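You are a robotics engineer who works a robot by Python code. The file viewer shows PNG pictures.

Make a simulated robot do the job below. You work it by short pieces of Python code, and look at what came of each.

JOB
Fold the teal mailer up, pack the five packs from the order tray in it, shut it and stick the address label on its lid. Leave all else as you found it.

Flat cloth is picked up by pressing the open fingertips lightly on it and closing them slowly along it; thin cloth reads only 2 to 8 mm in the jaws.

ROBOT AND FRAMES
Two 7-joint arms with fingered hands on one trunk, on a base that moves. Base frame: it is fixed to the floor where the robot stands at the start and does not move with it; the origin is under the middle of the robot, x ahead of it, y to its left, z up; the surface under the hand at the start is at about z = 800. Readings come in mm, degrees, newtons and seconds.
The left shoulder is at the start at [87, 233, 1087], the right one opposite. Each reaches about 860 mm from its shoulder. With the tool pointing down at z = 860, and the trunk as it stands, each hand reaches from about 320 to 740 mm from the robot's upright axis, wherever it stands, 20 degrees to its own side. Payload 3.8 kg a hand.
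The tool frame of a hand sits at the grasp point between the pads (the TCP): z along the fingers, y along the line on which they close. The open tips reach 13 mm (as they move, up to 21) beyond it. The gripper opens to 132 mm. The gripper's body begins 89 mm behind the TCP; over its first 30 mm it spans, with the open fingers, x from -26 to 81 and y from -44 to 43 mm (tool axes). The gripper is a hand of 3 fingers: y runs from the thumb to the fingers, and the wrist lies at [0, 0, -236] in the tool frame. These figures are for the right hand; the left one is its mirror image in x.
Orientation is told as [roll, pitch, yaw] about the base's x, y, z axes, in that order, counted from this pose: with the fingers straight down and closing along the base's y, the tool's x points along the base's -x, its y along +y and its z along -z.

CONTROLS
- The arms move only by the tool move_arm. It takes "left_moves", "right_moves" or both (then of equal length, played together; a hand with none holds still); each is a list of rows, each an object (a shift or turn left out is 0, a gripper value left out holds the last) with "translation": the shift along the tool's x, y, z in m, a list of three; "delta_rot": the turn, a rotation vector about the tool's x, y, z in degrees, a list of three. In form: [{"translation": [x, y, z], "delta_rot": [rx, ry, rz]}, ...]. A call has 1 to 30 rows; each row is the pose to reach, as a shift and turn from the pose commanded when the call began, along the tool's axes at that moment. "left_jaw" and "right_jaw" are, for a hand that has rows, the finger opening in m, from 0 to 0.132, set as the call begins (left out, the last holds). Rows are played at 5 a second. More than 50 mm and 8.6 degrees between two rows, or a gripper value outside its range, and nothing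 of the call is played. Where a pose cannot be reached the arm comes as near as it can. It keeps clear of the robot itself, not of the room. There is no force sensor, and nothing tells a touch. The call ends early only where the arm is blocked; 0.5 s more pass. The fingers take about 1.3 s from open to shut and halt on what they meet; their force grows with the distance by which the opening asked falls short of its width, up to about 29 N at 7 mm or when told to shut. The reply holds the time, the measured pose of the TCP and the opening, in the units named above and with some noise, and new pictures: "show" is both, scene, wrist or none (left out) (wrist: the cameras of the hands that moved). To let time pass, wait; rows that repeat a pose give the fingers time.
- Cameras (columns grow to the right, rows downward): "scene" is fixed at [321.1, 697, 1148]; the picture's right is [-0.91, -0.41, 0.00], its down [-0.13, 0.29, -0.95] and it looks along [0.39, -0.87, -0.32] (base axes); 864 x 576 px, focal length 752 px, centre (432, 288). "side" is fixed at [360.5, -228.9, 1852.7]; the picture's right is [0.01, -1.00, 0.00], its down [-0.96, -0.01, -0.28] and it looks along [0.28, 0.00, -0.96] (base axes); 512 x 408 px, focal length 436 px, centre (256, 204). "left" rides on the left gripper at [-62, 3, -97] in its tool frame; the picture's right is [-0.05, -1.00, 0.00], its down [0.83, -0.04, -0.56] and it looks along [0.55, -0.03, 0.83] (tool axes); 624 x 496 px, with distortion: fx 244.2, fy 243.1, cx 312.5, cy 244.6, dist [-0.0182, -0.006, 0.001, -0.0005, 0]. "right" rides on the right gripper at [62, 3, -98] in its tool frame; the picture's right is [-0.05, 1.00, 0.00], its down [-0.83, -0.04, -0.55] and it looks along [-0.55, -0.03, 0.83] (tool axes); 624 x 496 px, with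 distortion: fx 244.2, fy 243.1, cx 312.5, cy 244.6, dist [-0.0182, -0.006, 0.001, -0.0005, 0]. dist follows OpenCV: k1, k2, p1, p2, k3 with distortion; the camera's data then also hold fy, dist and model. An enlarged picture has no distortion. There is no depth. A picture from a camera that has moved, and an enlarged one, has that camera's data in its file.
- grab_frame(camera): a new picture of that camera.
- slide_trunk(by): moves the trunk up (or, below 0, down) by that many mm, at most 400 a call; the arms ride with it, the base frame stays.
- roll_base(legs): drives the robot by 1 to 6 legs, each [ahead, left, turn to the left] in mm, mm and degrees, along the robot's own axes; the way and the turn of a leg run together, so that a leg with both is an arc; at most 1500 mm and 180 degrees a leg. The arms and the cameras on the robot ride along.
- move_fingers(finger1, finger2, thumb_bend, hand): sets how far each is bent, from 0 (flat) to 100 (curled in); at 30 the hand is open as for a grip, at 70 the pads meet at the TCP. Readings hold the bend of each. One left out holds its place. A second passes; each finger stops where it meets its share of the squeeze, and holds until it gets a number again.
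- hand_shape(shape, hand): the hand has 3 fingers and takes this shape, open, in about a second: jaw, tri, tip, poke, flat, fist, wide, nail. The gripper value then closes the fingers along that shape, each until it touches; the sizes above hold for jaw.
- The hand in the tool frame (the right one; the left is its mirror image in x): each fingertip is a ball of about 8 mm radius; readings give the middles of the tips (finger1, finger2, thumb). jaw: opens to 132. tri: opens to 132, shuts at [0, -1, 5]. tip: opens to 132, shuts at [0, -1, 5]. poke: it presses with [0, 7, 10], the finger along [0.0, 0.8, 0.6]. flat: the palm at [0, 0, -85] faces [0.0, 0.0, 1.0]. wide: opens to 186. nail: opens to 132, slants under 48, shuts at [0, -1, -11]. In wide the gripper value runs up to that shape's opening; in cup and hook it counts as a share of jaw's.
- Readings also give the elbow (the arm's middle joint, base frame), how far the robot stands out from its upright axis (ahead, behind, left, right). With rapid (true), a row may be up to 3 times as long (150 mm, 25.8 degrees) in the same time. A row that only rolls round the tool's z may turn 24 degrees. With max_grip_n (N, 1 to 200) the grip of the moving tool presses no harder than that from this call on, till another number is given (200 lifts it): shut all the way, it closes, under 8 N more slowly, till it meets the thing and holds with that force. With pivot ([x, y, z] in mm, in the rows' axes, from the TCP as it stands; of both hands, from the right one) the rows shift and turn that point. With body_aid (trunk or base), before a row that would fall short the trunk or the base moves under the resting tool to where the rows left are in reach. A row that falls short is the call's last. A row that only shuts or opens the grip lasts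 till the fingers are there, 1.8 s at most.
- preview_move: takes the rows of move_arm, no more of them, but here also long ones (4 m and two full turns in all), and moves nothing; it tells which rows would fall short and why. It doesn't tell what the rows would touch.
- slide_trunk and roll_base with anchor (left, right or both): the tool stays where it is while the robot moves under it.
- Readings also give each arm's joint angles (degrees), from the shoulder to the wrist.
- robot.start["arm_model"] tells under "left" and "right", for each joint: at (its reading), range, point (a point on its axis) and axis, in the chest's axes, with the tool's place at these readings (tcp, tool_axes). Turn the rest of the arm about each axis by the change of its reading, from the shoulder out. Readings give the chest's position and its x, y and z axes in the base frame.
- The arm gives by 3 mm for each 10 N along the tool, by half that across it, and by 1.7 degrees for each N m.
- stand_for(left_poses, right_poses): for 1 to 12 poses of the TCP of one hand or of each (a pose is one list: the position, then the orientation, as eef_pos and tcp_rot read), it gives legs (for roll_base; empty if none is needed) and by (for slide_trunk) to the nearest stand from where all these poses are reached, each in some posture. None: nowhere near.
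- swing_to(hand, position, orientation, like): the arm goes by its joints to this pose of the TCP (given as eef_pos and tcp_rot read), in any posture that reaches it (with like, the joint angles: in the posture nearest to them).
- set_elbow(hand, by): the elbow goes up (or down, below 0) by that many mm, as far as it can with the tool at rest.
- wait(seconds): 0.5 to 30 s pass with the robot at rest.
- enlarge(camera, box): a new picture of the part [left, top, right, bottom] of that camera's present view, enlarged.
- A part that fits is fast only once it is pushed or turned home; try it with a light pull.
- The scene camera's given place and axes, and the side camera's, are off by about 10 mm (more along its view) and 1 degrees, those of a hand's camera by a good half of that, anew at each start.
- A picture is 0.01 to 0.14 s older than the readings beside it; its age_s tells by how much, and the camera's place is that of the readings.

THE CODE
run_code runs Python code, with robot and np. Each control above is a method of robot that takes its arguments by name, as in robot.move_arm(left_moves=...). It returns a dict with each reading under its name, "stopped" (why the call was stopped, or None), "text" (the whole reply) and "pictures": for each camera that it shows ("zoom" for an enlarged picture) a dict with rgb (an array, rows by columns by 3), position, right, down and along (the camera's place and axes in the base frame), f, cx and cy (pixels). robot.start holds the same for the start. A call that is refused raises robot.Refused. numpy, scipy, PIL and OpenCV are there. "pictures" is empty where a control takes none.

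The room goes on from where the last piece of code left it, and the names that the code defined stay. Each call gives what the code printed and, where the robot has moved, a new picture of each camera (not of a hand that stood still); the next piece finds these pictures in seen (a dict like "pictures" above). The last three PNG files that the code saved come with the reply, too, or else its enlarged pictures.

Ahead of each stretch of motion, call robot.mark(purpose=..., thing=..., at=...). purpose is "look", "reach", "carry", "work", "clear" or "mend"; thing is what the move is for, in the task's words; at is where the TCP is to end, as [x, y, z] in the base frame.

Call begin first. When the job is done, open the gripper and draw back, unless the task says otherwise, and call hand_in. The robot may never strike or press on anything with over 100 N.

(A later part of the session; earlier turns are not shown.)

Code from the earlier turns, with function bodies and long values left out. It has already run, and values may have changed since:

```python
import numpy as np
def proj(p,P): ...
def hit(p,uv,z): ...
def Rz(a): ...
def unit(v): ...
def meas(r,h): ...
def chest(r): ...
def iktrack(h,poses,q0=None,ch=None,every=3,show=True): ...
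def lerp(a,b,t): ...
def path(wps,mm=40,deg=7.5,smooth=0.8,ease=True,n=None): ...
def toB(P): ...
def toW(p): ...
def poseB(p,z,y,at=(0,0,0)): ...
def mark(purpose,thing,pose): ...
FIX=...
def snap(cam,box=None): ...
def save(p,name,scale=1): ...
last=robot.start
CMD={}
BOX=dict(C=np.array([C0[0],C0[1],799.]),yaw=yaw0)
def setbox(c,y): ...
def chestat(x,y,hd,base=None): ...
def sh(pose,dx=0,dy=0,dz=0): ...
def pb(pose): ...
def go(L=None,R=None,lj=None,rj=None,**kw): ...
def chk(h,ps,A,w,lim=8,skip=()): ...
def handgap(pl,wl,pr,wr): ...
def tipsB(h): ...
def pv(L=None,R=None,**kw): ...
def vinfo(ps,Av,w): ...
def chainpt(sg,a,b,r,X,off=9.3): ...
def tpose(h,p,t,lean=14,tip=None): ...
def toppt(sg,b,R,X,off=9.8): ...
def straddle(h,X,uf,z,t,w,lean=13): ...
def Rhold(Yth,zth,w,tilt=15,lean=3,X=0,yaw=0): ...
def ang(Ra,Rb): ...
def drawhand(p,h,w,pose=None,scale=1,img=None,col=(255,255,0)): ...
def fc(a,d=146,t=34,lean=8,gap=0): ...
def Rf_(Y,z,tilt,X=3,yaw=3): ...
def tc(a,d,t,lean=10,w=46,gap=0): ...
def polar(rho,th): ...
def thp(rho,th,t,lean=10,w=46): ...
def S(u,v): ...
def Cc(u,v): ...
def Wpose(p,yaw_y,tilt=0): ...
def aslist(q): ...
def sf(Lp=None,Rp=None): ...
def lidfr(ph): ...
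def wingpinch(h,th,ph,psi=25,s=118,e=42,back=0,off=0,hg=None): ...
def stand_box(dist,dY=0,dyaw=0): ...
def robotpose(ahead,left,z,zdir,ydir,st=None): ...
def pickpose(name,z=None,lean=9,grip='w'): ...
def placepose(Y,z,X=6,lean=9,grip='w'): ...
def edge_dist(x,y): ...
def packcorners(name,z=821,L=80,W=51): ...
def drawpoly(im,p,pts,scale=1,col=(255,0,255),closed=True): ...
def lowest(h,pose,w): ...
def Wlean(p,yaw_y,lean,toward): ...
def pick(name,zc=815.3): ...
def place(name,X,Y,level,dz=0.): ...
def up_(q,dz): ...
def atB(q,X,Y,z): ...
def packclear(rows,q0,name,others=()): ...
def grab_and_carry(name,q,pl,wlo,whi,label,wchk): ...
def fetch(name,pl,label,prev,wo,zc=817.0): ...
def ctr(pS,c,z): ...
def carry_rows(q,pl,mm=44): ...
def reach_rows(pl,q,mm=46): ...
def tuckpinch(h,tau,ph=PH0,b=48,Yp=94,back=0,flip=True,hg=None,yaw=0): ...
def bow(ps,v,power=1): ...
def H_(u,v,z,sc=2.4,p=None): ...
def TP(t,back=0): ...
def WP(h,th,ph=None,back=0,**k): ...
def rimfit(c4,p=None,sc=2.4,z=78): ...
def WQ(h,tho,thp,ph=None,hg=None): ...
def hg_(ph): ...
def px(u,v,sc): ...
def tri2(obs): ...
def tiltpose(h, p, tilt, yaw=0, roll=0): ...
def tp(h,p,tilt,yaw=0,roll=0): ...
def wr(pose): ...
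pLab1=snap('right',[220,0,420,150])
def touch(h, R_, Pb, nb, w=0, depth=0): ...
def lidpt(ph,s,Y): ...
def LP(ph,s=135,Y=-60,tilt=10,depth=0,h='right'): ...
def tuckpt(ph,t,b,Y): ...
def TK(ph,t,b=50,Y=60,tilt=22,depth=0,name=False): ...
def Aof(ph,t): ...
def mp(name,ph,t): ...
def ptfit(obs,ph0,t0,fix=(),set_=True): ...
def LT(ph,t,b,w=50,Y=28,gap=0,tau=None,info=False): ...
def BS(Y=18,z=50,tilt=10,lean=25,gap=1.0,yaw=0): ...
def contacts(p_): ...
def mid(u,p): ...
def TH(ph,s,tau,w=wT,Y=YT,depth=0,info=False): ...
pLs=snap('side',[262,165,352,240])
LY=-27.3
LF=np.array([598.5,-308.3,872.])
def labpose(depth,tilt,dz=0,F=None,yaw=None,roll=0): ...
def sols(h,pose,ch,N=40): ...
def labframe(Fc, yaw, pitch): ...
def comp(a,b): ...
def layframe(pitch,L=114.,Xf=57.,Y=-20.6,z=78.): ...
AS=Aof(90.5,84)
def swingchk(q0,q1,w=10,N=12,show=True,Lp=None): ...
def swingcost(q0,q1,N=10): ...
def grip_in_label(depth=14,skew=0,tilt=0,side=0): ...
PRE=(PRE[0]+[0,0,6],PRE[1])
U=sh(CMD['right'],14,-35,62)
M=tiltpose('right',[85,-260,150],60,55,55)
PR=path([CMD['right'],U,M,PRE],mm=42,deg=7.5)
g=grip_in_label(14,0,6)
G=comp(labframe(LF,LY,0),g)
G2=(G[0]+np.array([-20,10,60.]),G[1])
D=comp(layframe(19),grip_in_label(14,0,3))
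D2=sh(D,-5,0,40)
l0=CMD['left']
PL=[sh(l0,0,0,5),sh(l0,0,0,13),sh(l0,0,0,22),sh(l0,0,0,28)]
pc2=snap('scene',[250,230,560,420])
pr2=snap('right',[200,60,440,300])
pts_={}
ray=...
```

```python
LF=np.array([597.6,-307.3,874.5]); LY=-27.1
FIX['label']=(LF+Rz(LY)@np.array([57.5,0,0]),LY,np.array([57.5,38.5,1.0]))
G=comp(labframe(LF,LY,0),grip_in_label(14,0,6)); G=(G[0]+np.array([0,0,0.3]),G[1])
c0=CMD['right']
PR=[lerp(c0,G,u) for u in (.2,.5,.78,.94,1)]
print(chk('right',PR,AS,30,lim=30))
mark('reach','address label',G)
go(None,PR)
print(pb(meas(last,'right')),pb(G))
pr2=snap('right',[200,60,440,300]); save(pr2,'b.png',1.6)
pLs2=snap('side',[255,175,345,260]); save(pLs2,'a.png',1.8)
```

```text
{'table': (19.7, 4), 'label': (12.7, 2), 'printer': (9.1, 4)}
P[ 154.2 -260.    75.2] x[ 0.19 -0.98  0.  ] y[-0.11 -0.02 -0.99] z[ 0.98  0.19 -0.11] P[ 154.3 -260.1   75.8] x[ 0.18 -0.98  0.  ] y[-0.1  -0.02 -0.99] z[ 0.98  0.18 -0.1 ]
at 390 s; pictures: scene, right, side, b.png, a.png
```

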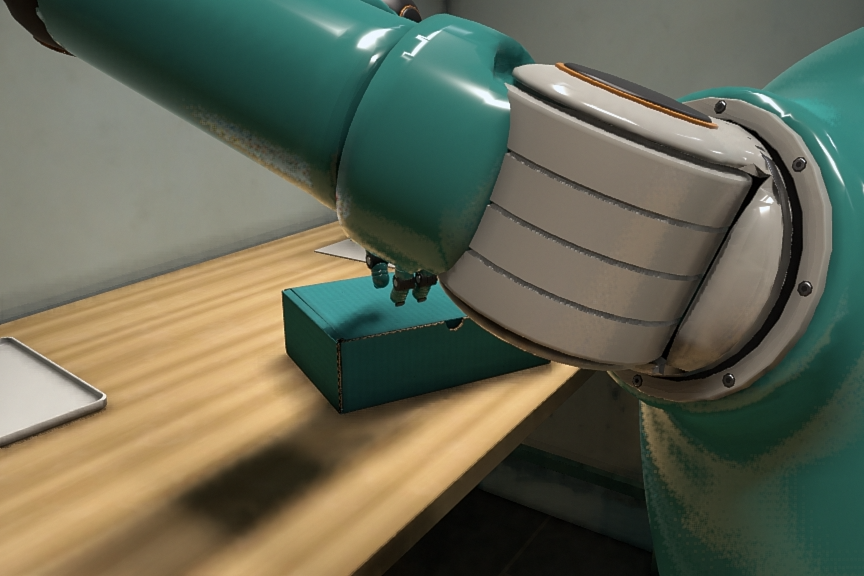

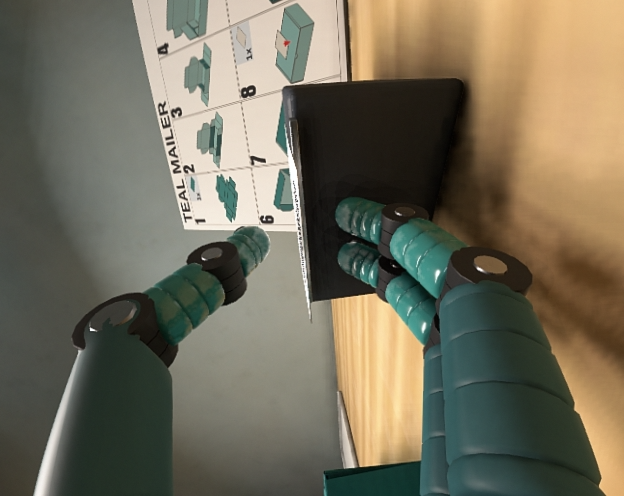

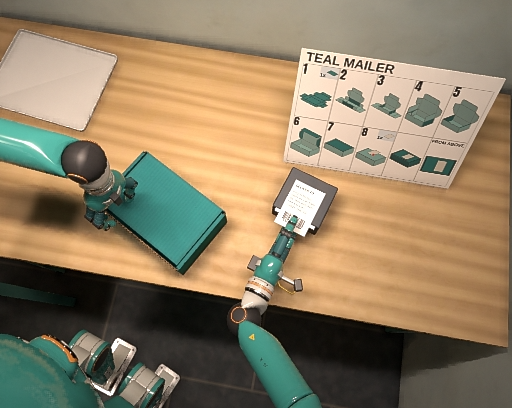

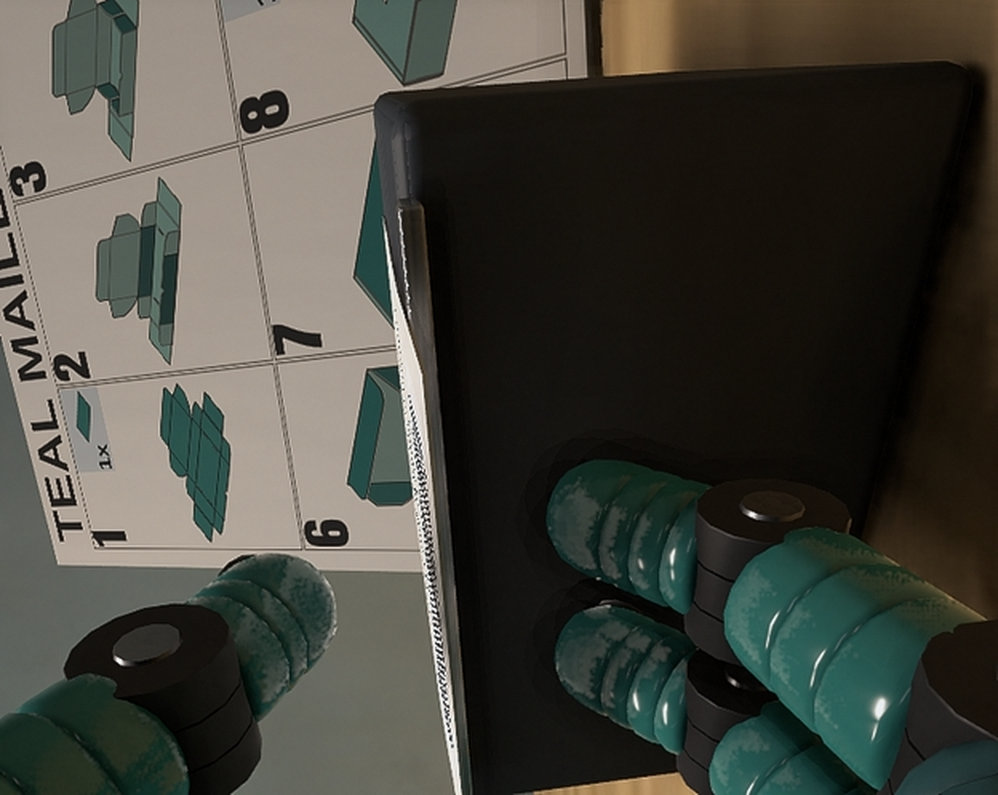

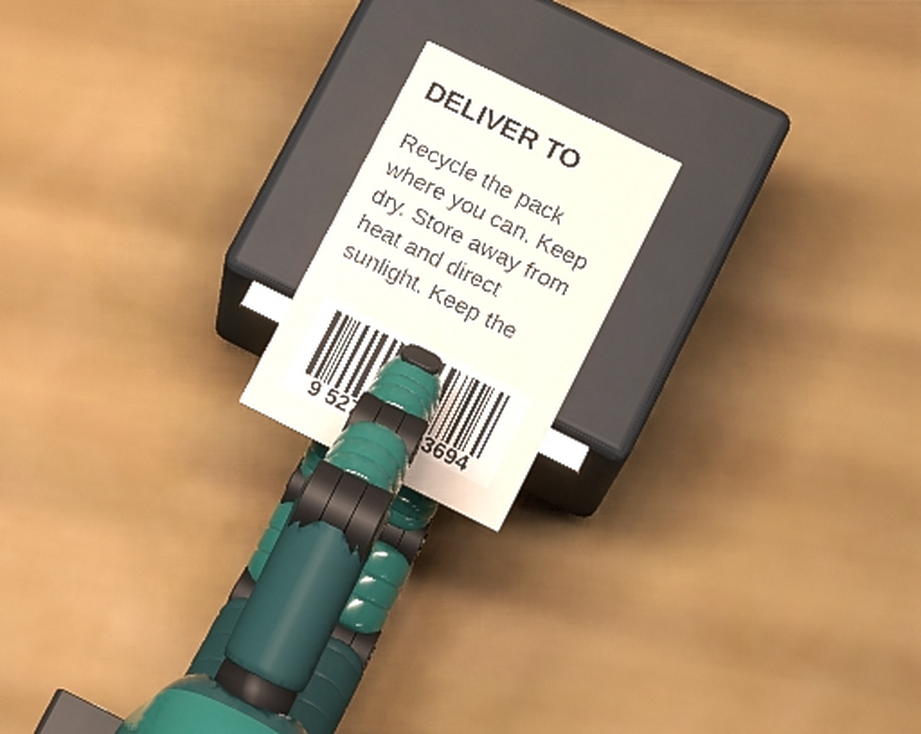

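```python
go(None,[G],rj=0,max_grip_n=15)
print(pb(meas(last,'right')),last['right_grip_width'],last['right_bend'],last['right_fingertips'])
pr2=snap('right',[200,60,440,300]); save(pr2,'b.png',1.6)
pLs2=snap('side',[255,165,345,250]); save(pLs2,'a.png',1.8)
```

```text
P[ 154.6 -260.    75.2] x[ 0.19 -0.98  0.  ] y[-0.11 -0.02 -0.99] z[ 0.98  0.19 -0.11] 0.1 [71.0, 71.0, 70.0] [[12.5, 5.0, 4.3], [-11.9, 5.1, 5.5], [0.0, -8.5, 3.4]]
at 392 s; pictures: scene, right, side, b.png, a.png
```

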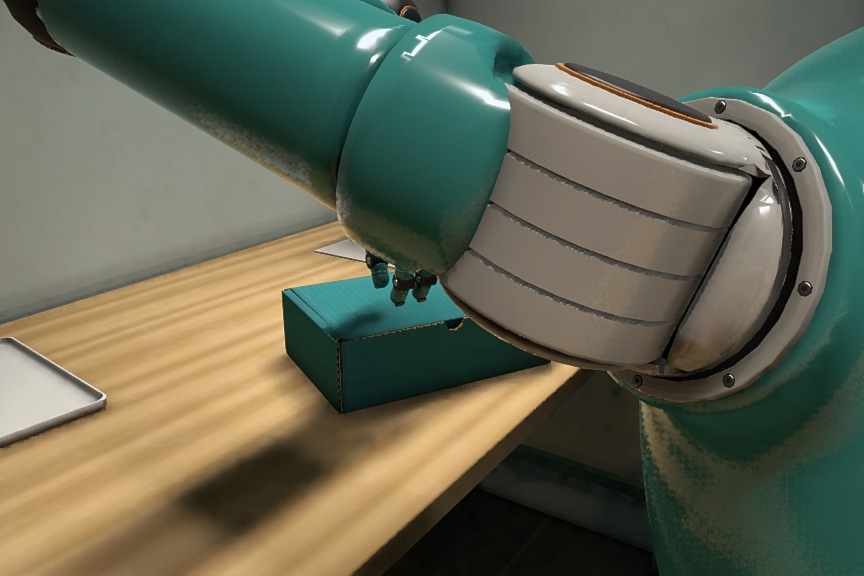

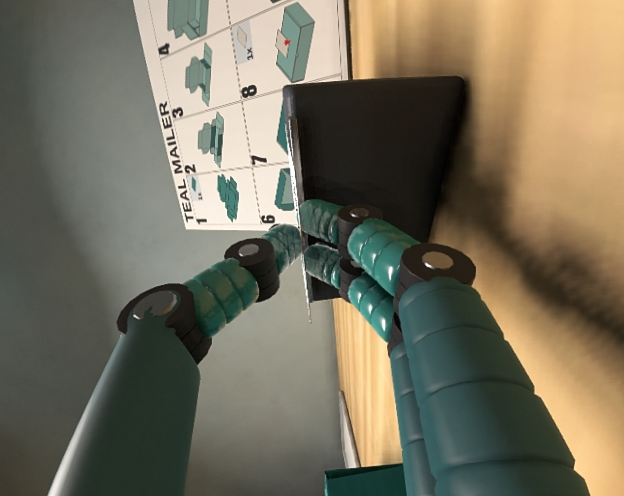

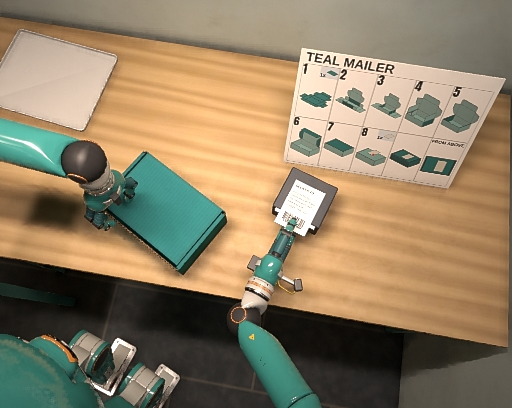

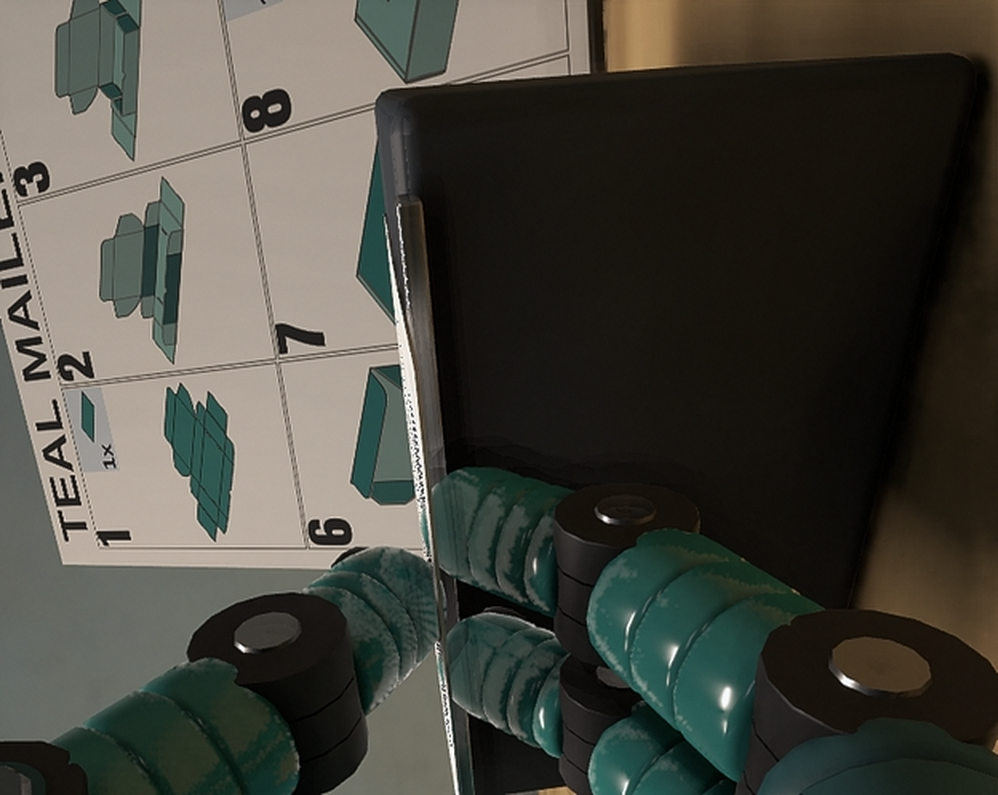

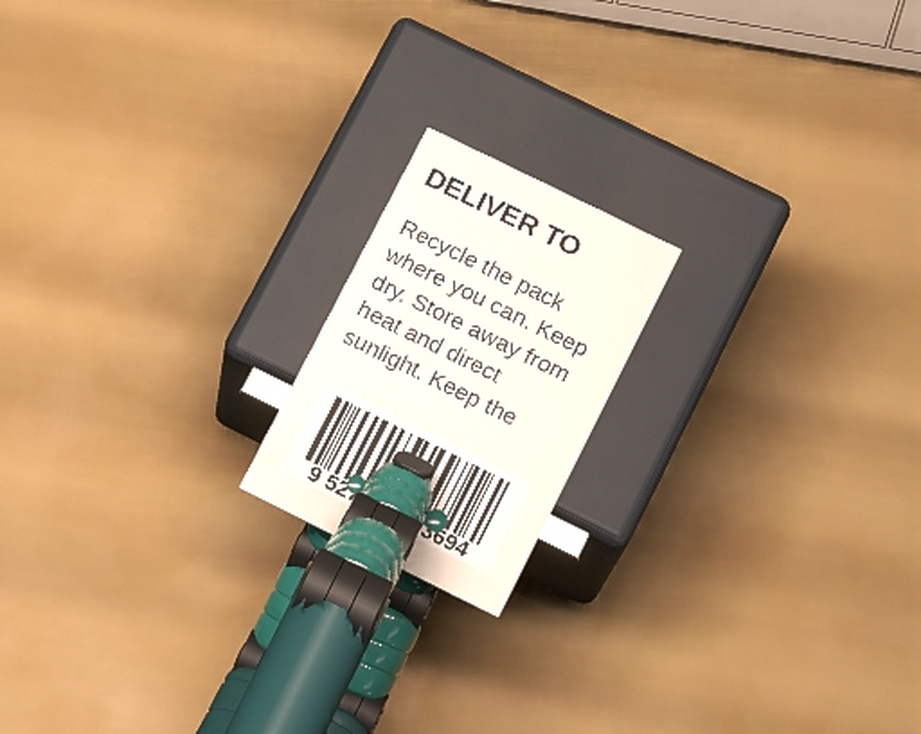

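```python
u_=Rz(LY)@np.array([1.,0,0])
PR=[(G[0]-u_*b+np.array([0,0,z]),G[1]) for b,z in ((0.5,3),(2,9),(6,19),(13,32),(22,45))]
mark('carry','address label',PR[-1])
go(None,PR)
print(pb(meas(last,'right')),last['right_grip_width'],last['right_bend'],last['right_fingertips'])
pr2=snap('right',[150,60,450,360]); save(pr2,'b.png',1.6)
pLs2=snap('side',[245,165,345,260]); save(pLs2,'a.png',1.8)
```

```text
P[ 133.2 -263.3  122.2] x[ 0.19 -0.98 -0.  ] y[-0.11 -0.02 -0.99] z[ 0.98  0.19 -0.11] 0.1 [71.0, 71.0, 71.0] [[12.5, 5.0, 4.3], [-11.9, 5.1, 5.5], [0.1, -6.3, 2.6]]
at 393 s; pictures: scene, right, side, b.png, a.png
```

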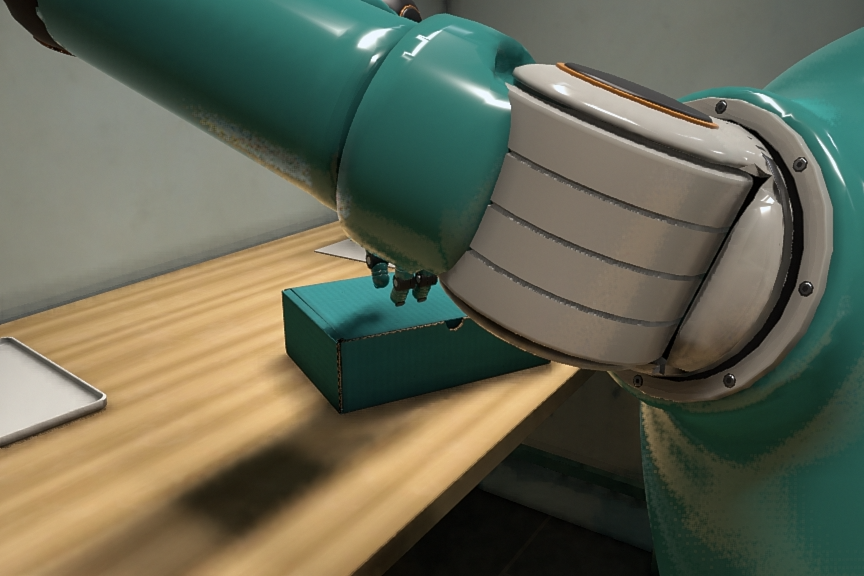

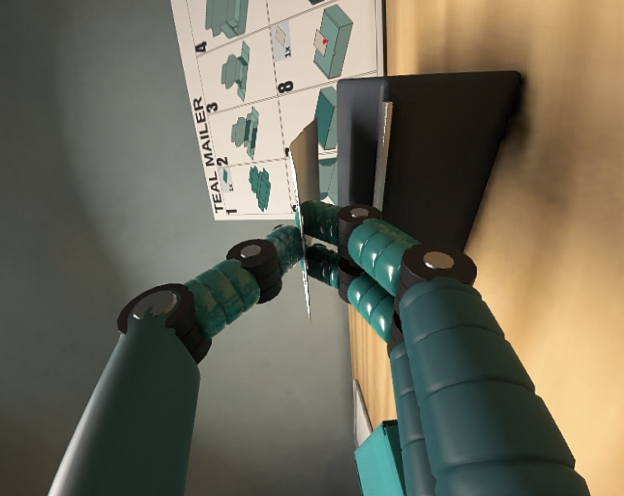

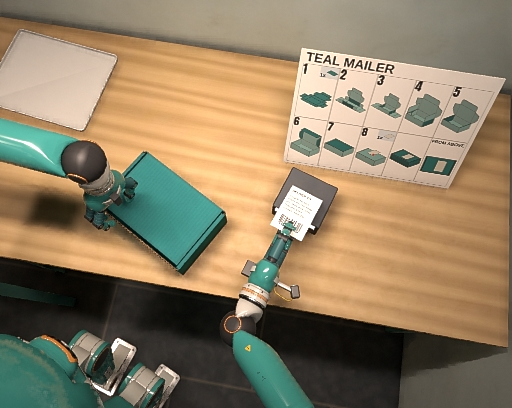

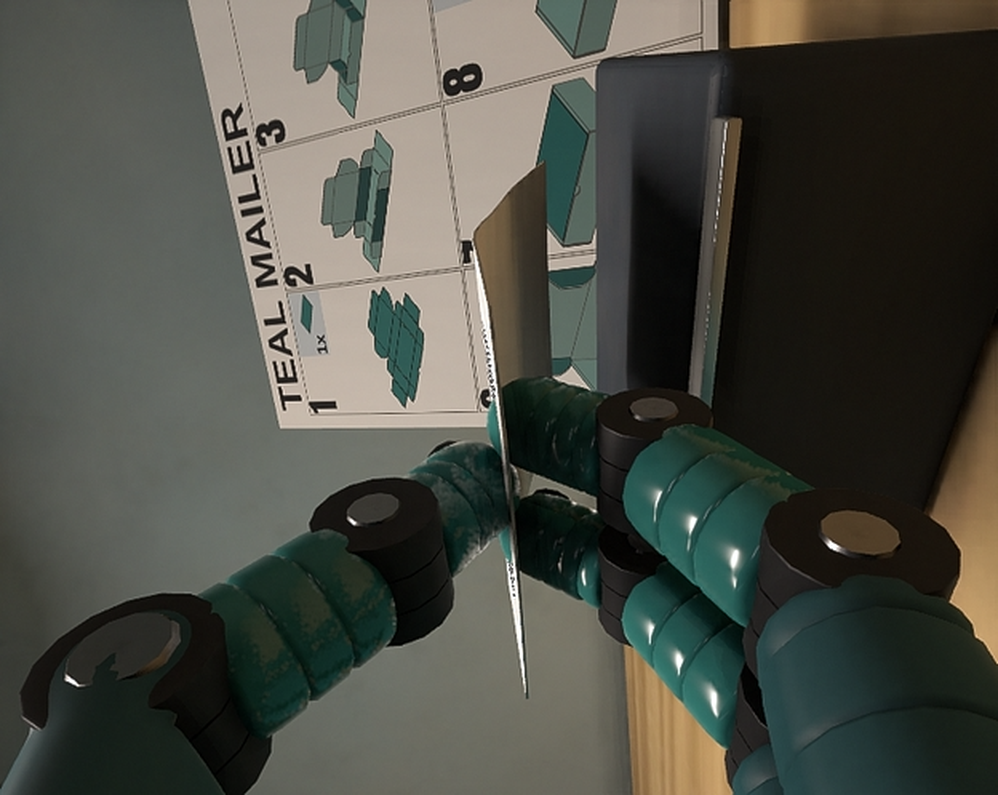

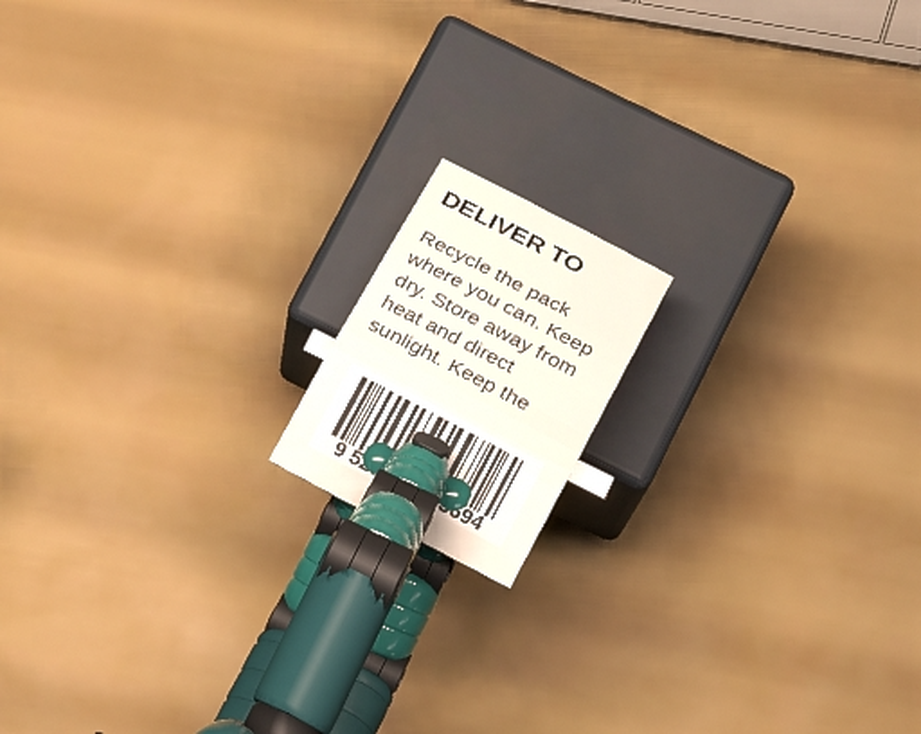

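```python
def tri3(ob,wts=None):
    M_=np.zeros((3,3)); b_=np.zeros(3); rs=[]
    for i,(p,uv) in enumerate(ob):
        o,d=ray(p,uv); Q=np.eye(3)-np.outer(d,d); wt=1 if wts is None else wts[i]; M_+=wt*Q; b_+=wt*Q@o; rs.append((o,Q))
    x_=np.linalg.solve(M_,b_); return x_,[round(float(np.linalg.norm(Q@(x_-o))),1) for o,Q in rs]
W=meas(last,'right')
for nm,a,c in (('BR',(673,277),(545,162)),('FL',(269,461),(527,697)),('FR',(511,588),(499,400))):
    x_,e=tri3([(pLs2,px(*a,1.8)),(pr2,px(*c,1.6))]); print(nm,x_.round(1),e,(W[1].T@(x_-W[0])).round(1))
# right edge: intersect the rays with the plane x_tool = +38.5
for c in ((499,400),(488,300),(474,233),(492,212),(510,190),(528,175),(545,162)):
    o,d=ray(pr2,px(*c,1.6)); o=W[1].T@(o-W[0]); d=W[1].T@d; print(c,(o+d*(38-o[0])/d[0]).round(1))
for nm,a,z in (('BL',(443,158),896),('BR',(673,277),896),('FL',(269,461),921),('FR',(511,588),921)):
    print(nm,(W[1].T@(hit(pLs2,px(*a,1.8),z)-W[0])).round(1))
pll=snap('left'); 
```

```text
BR [ 659.7 -382.4  898.1] [0.1, 0.1] [ 40.2  11.9 102.9]
FL [ 596.4 -261.4  920.5] [1.2, 1.2] [-39.7   1.8  -9.6]
FR [ 560.9 -323.5  921. ] [6.5, 6.5] [ 31.7   1.7 -13.6]
(499, 400) [ 38.    4.9 -42.2]
(488, 300) [ 38.    2.4 -13.7]
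(474, 233) [38.  -2.3 26.2]
(492, 212) [38.  -0.1 45.3]
(510, 190) [38.   2.9 72.3]
(528, 175) [38.   7.1 96.2]
(545, 162) [ 38.   12.2 122.6]
BL [-36.3  13.6 106.3]
BR [ 40.3  13.9 103.9]
FL [-39.    1.2  -8.9]
FR [ 37.6   1.4 -10.7]
at 393 s; pictures: none, as the robot has not moved
```

```python
pS=snap('side',[90,140,250,278]); save(pS,'a.png',2.4)
```

```text
at 393 s; pictures: a.png
```

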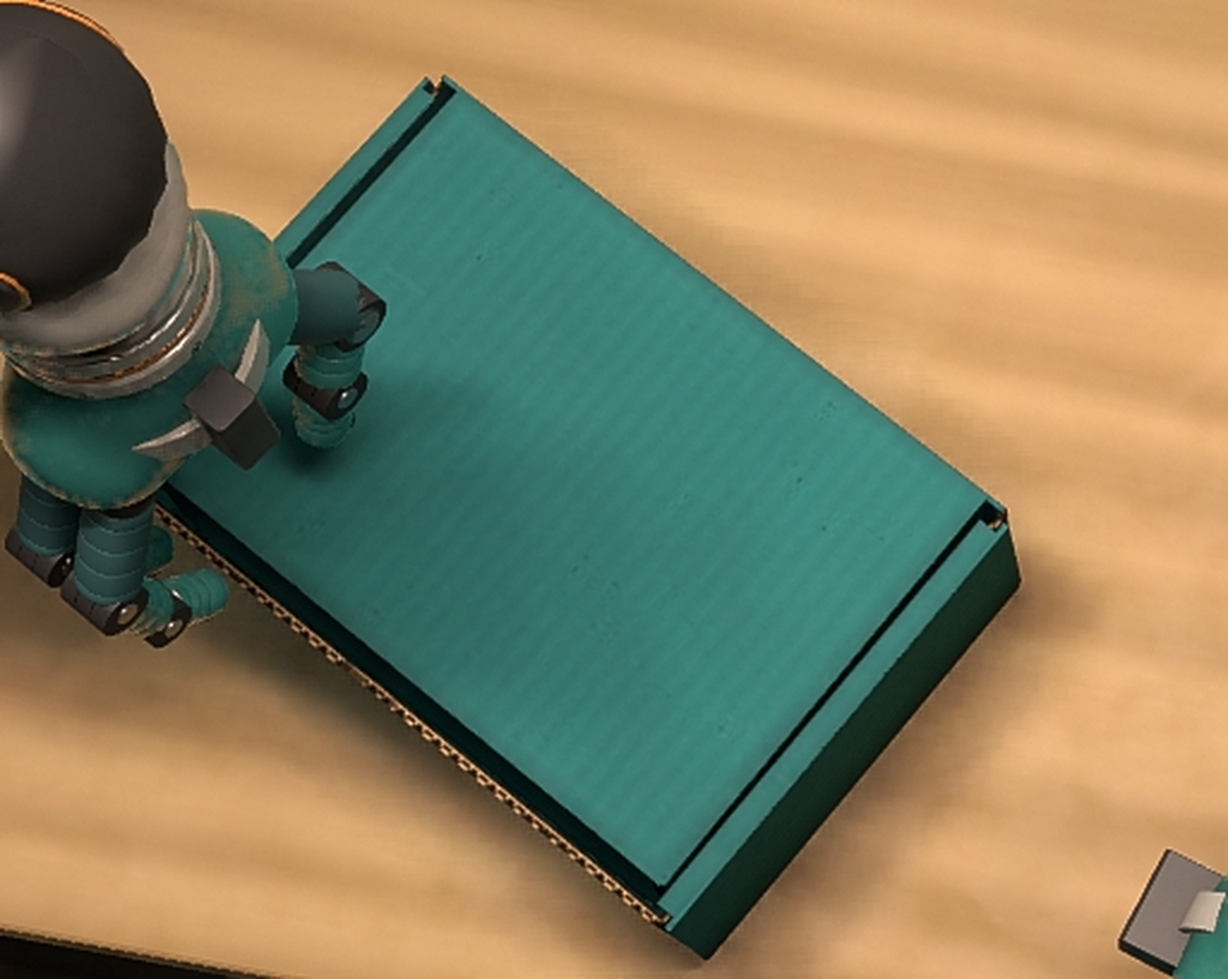

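```python
Wp={k:H_(u,v,z,2.4,pS) for k,(u,v,z) in dict(bL=(444,75,78),bR=(1006,509,78),lidR=(660,890,76),lidF=(168,483,76),fR=(664,923,77),fF=(158,513,77),rimR=(675,933,79),rbL=(426,78,79),rbR=(1008,527,79)).items()}
d=Wp['bL']-Wp['bR']; y1=np.degrees(np.arctan2(d[1],d[0]))-90
d=Wp['fF']-Wp['fR']; y2=np.degrees(np.arctan2(d[1],d[0]))-90
d=Wp['rbR']-Wp['rimR']; y3=np.degrees(np.arctan2(d[1],d[0]))
print(y1,y2,y3)
setbox(BOX['C'],(y1+y2+y3)/3)
for k,v in Wp.items(): print(k,toB(v).round(1))
```

```text
-37.78975826811412 -37.387978116447876 -37.09967291118977
bL [ 87.8 125.   78. ]
bR [  86.2 -121.4   78. ]
lidR [ -76.8 -113.7   76. ]
lidF [-74.6  99.7  76. ]
fR [ -83.9 -121.7   77. ]
fF [-84.   94.8  77. ]
rimR [ -84.1 -126.9   79. ]
rbL [ 83.  128.5  79. ]
rbR [  81.7 -125.9   79. ]
at 393 s; pictures: none, as the robot has not moved
```

```python
c=toW(np.array([0.8,1.3,0])); setbox(np.array([c[0],c[1],799.]),BOX['yaw'])
XF=58.5; YL=-20.6; FE=np.array([2,12.5,103.5])
def ztop(X): return 78.5-2.2*(84.6-X)/117.6
def Rlay(tilt,yaw=1.3):
    t=np.radians(tilt); z=Rz(yaw)@np.array([np.cos(t),0,-np.sin(t)]); y=-(Rz(yaw)@np.array([np.sin(t),0,np.cos(t)])); return poseB([0,0,0],z,y)[1]
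def byfar(tilt,dz,yaw=1.3,dx=0,dy=0):
    R_=Rlay(tilt,yaw); return (toW(np.array([XF+dx,YL+dy,ztop(XF)+dz]))-R_@FE,R_)
HV=byfar(20,12); print(pb(HV))
c0=CMD['right']
m1=lerp(c0,HV,.35); m1=(toW(np.array([55,-215,160.])),m1[1])
m2=lerp(c0,HV,.75); m2=(toW(np.array([-25,-95,160.])),m2[1])
PR=path([c0,m1,m2,HV],mm=36,deg=6)
def LV(X,Y,z,tilt=0,lean=0):
    zt=unit(np.array([np.tan(np.radians(tilt)),-np.tan(np.radians(lean)),-1.])); y=unit(np.cross(zt,np.array([0,-1.,0]))); 
    if y[0]>0: y=-y
    return poseB([X,Y,z],zt,y)
SB=LV(30,58,122,4,0)
PL=path([CMD['left'],sh(lerp(CMD['left'],SB,.5),0,0,8),SB],n=len(PR)-3); PL+= [PL[-1]]*3
for i,(l,r) in enumerate(zip(PL,PR)): print(i,toB(r[0]).round(0),'far',toB(r[0]+r[1]@FE).round(0),chk('right',[r],AS,0,lim=30),toB(l[0]).round(0),round(handgap(l,20,r,0)))
def bypinch(X,h,tilt,yaw=1.3,dy=0):
    R_=Rlay(tilt,yaw); return (toW(np.array([X,YL+dy,ztop(X)+h]))-R_@np.array([-0.5,0,4.5]),R_)
DN=bypinch(XF-95.5,23,30); print(pb(DN),chk('right',[DN],AS,0,lim=30))
print(pv(PL+[SB]*3,PR+[byfar(20,0),DN,sh(DN,-50,0,6)]))
```

```text
P[-34.5 -20.7 137.2] x[ 0.02 -1.   -0.  ] y[-0.34 -0.01 -0.94] z[ 0.94  0.02 -0.34]
0 [ 117. -257.  128.] far [ 217. -242.  103.] {} [-55.  56. 120.] 244
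1 [  90. -238.  142.] far [ 189. -225.  114.] {} [-39.  57. 123.] 217
2 [  64. -218.  153.] far [ 163. -207.  122.] {} [-24.  57. 124.] 194
3 [  41. -193.  159.] far [ 140. -183.  125.] {} [ -9.  57. 124.] 175
4 [  21. -164.  160.] far [ 118. -156.  124.] {} [  7.  58. 124.] 160
5 [   1. -134.  160.] far [  98. -128.  121.] {} [ 22.  58. 123.] 136
6 [ -16. -103.  158.] far [ 80. -99. 117.] {} [ 30.  58. 122.] 116
7 [-27. -71. 152.] far [ 68. -68. 109.] {} [ 30.  58. 122.] 88
8 [-32. -38. 142.] far [ 61. -37.  96.] {'F': (27.3, 0), 'lid': (29.7, 0), 'tuck': (29.7, 0)} [ 30.  58. 122.] 58
9 [-35. -21. 137.] far [ 58. -21.  90.] {'F': (23.3, 0), 'lid': (26.4, 0), 'tuck': (26.4, 0)} [ 30.  58. 122.] 43
P[-40.9 -21.2 101.5] x[ 0.02 -1.   -0.  ] y[-0.5  -0.01 -0.87] z[ 0.87  0.02 -0.5 ] {'F': (-0.7, 0), 'lid': (-2.2, 0), 'tuck': (-0.3, 0)}
right hand would fall short: row 4, 5, 6, 7, 8, 13 (row 4: joint 4 at its end (1 is at the shoulder); short by 31.0 mm and 2.0 degrees; another posture of the arm reaches the last pose; with body_aid the robot looks for a place from which the rows are in reach)
left fingertips at the last pose, as now bent (base frame): [[687.0, 46.0, 915.0], [672.0, 27.0, 915.0], [731.0, -3.0, 921.0]]
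right fingertips at the last pose, as now bent (base frame): [[552.0, 16.0, 901.0], [566.0, 35.0, 900.0], [562.0, 23.0, 912.0]]
at 393 s; pictures: scene, side
```

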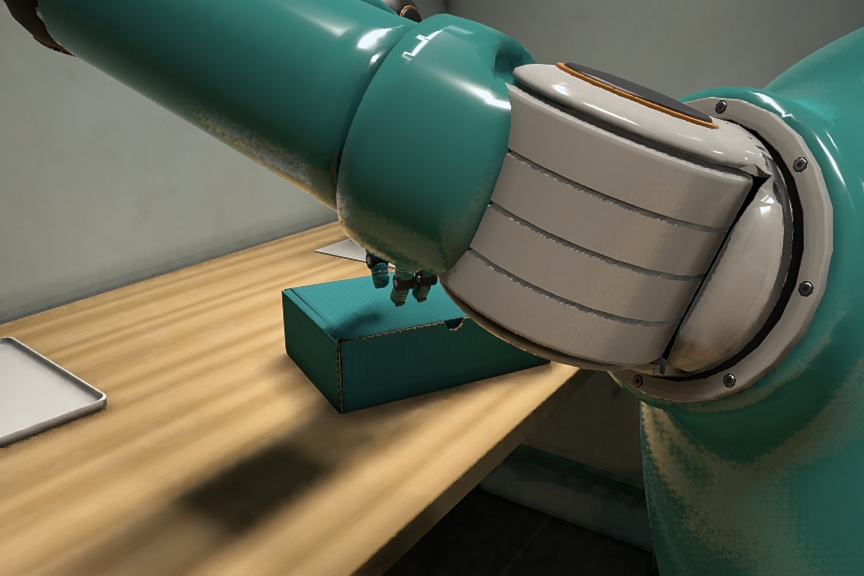

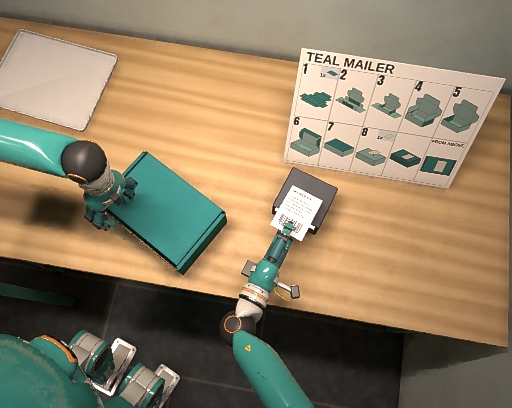

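```python
m1=lerp(c0,HV,.35); m1=(toW(np.array([108,-185,158.])),m1[1])
m2=lerp(c0,HV,.75); m2=(toW(np.array([30,-75,156.])),m2[1])
PR=path([c0,m1,m2,HV],mm=36,deg=6)
DN=bypinch(XF-95,28,30); print(chk('right',[DN],AS,0,lim=30))
for tl,h in ((24,33),(30,28),(36,23),(42,20)): print(tl,h,chk('right',[bypinch(XF-95,h,tl)],AS,0,lim=30))
print(pv(None,PR+[byfar(20,0),DN,sh(DN,-15,0,2),sh(DN,-30,0,4),sh(DN,-45,0,10)]).split('\n')[0])
iktrack('right',PR+[byfar(20,0),DN,sh(DN,-30,0,4)],np.array(last['right_joint angles']),chest(last),2)
print(last['robot x, y, heading'],last['stands out'],last['trunk travel left (down, up)'])
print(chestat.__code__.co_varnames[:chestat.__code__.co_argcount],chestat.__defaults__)
```

```text
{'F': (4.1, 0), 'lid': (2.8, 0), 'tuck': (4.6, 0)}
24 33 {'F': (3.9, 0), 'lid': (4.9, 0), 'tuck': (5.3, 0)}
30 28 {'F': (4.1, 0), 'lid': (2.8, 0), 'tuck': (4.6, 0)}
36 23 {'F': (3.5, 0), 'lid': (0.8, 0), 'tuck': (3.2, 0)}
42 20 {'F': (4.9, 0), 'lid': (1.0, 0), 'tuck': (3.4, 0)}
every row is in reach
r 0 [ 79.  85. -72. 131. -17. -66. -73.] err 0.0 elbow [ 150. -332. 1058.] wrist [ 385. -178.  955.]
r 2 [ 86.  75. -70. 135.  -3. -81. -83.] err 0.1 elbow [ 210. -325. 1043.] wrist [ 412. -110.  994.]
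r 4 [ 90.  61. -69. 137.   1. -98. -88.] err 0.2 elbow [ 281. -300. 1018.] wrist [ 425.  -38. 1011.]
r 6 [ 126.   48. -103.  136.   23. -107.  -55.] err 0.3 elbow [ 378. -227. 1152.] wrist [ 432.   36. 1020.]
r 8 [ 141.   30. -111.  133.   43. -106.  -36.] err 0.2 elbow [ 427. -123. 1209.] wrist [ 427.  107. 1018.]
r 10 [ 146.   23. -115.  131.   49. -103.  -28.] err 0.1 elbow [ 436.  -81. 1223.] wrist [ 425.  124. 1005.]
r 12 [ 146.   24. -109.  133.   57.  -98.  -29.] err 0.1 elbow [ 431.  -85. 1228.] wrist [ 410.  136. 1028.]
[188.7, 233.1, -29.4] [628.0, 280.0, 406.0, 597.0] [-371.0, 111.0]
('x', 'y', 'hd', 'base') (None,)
at 393 s; pictures: scene, side
```

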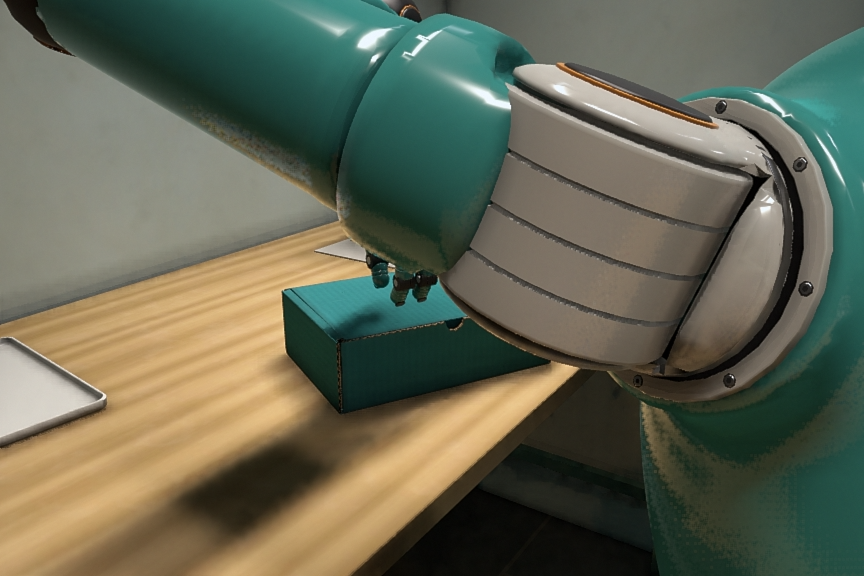

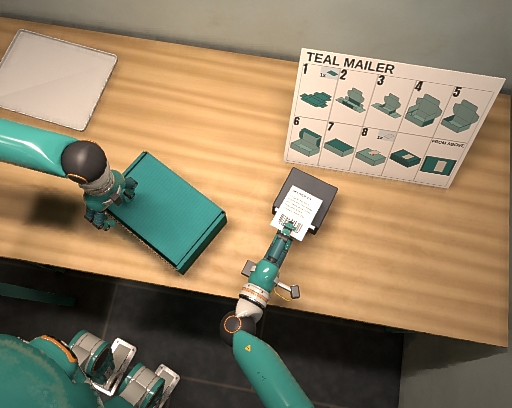

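```python
SB=LV(34,60,122,4,0)
PL=path([CMD['left'],sh(lerp(CMD['left'],SB,.5),0,0,8),SB],n=len(PR)-3); PL+= [PL[-1]]*3
for i,(l,r) in enumerate(zip(PL,PR)): print(i,toB(r[0]).round(0),'far',toB(r[0]+r[1]@FE).round(0),chk('right',[r],AS,0,lim=30),round(handgap(l,20,r,0)))
t=pv(PL,PR); print(t)
if t.startswith('every'):
    mark('carry','address label',HV)
    go(PL,PR,lj=0)
    print(pb(meas(last,'right')),pb(HV),np.round(last['right_joint angles']),last['right_fingertips'])
    pr2=snap('right',[150,60,450,360]); save(pr2,'b.png',1.6)
    pS=snap('side',[110,150,240,270]); save(pS,'a.png',2.4)
    pll=snap('left')
```

```text
0 [ 126. -251.  128.] far [ 226. -236.  103.] {'label': (29.8, 0)} 240
1 [ 117. -220.  141.] far [ 217. -207.  113.] {} 202
2 [ 106. -190.  152.] far [ 205. -179.  121.] {} 166
3 [  90. -161.  157.] far [ 188. -152.  123.] {} 136
4 [  71. -132.  157.] far [ 168. -125.  121.] {} 116
5 [  50. -104.  156.] far [147. -98. 117.] {} 103
6 [ 28. -78. 154.] far [124. -73. 112.] {} 81
7 [  4. -54. 148.] far [ 99. -51. 105.] {} 70
8 [-22. -32. 141.] far [ 72. -31.  95.] {'F': (26.3, 0), 'lid': (26.8, 0), 'tuck': (26.8, 0)} 52
9 [-35. -21. 137.] far [ 58. -21.  90.] {'F': (23.3, 0), 'lid': (26.4, 0), 'tuck': (26.4, 0)} 47
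every row is in reach
P[-34.5 -23.2 137.2] x[ 0.03 -1.    0.01] y[-0.35 -0.01 -0.94] z[ 0.94  0.02 -0.35] P[-34.5 -20.7 137.2] x[ 0.02 -1.   -0.  ] y[-0.34 -0.01 -0.94] z[ 0.94  0.02 -0.34] [ 131.   30. -101.  132.   39. -116.  -44.] [[12.5, 5.0, 4.3], [-11.9, 5.1, 5.5], [0.1, -6.3, 2.6]]
at 397 s; pictures: scene, right, left, side, b.png, a.png
```

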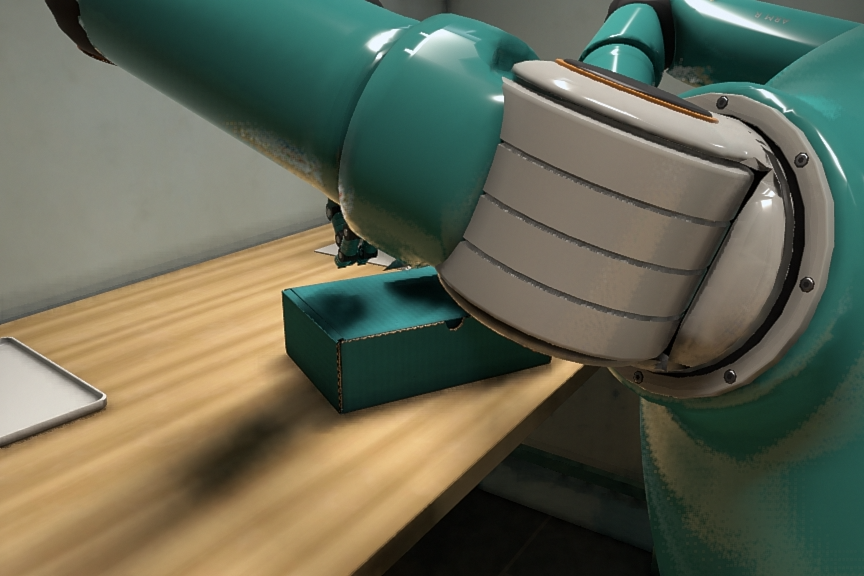

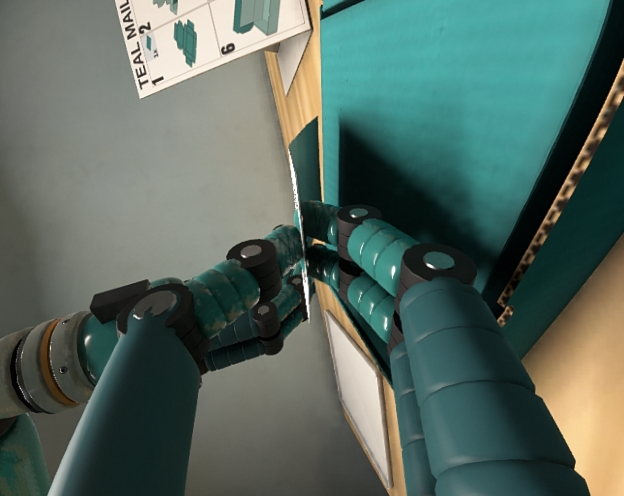

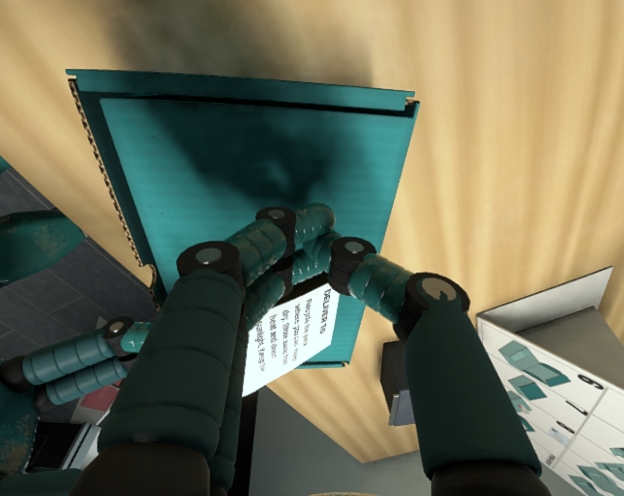

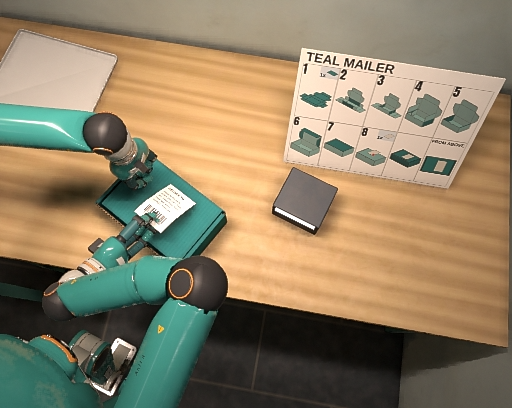

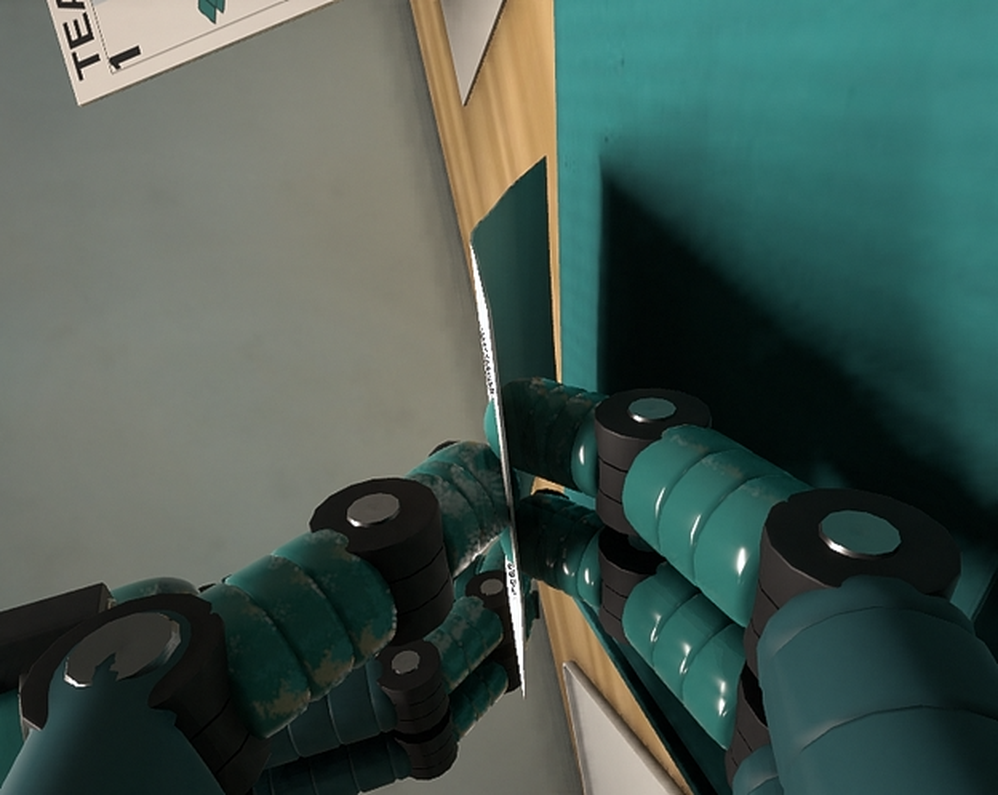

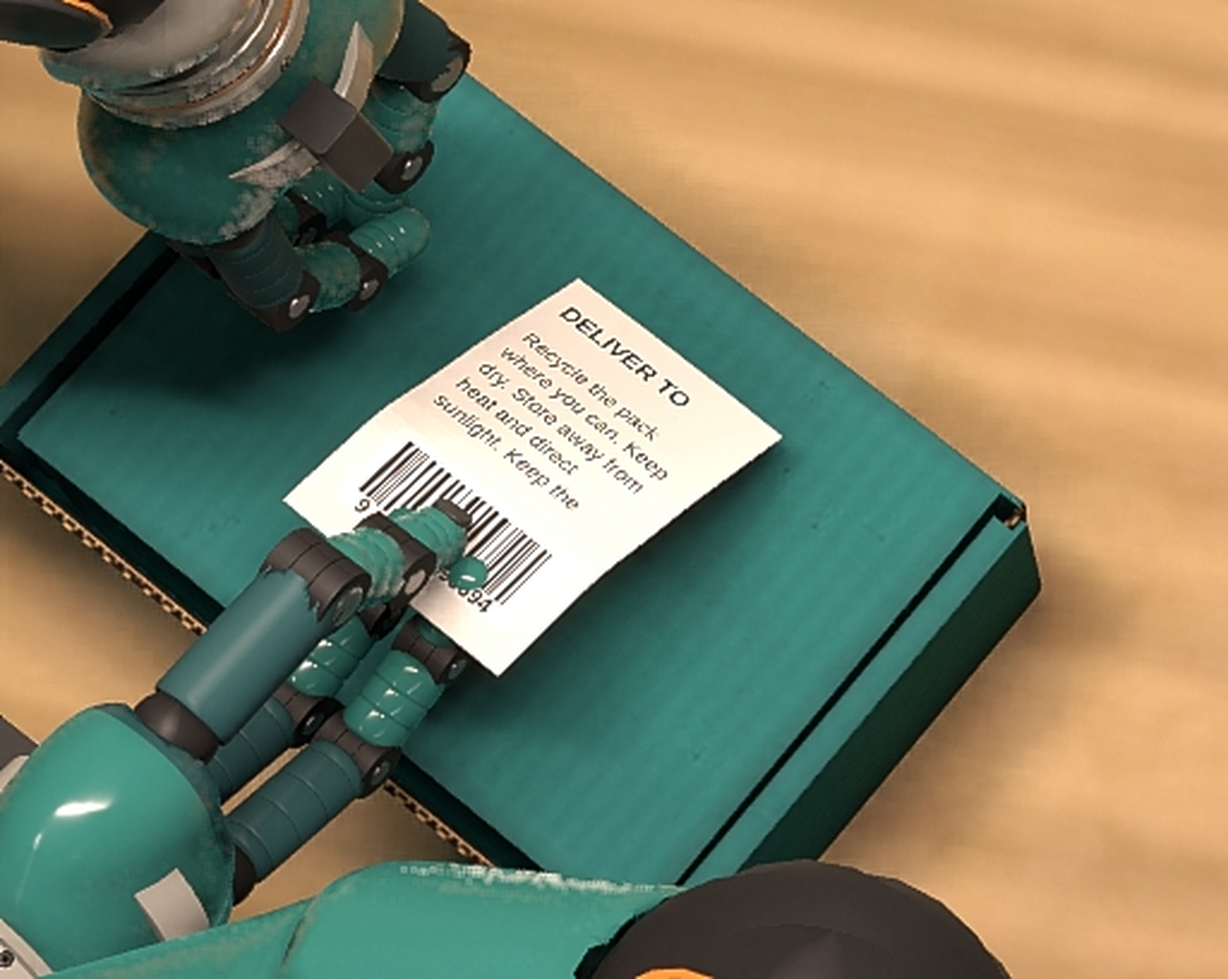

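```python
x_,e=tri3([(pS,px(783,437,2.4)),(pr2,px(545,156,1.6))]); print('BR',toB(x_).round(1),e)
zf=toB(x_)[2]
W=meas(last,'right')
zn=toB(W[0]+W[1]@np.array([0,1.3,-10]))[2]
cs={}
for nm,(u,v),z in (('BL',(578,277),zf),('BR',(783,437),zf),('FL',(283,499),zn),('FR',(499,676),zn),('boxbR',(1024,506),78)):
    cs[nm]=toB(H_(u,v,z,2.4,pS)); print(nm,cs[nm].round(1))
far=(cs['BL']+cs['BR'])/2; near=(cs['FL']+cs['FR'])/2
d=far-near; print(far.round(1),near.round(1),'yaw',np.degrees(np.arctan2(d[1],d[0])).round(2),np.degrees(np.arctan2(cs['BR'][0]-cs['BL'][0],cs['BL'][1]-cs['BR'][1])).round(2),np.degrees(np.arctan2(cs['FR'][0]-cs['FL'][0],cs['FL'][1]-cs['FR'][1])).round(2))
print('model far',toB(W[0]+W[1]@FE).round(1))
print(tipsB('left'))
```

```text
BR [ 56.2 -61.1  93.3] [0.3, 0.3]
BL [56.7 15.4 93.3]
BR [ 56.2 -60.9  93.3]
FL [-45.4  18.6 139.4]
FR [-46.3 -58.2 139.4]
boxbR [  84.9 -123.1   78. ]
[ 56.5 -22.7  93.3] [-45.9 -19.8 139.4] yaw -1.61 -0.39 -0.68
model far [ 58.3 -23.   89.7]
[array([ 33.5,  74.3, 119.6]), array([ 32.2,  49.4, 119.3]), array([ 33.9,  62.5, 120.6])]
at 397 s; pictures: none, as the robot has not moved
```

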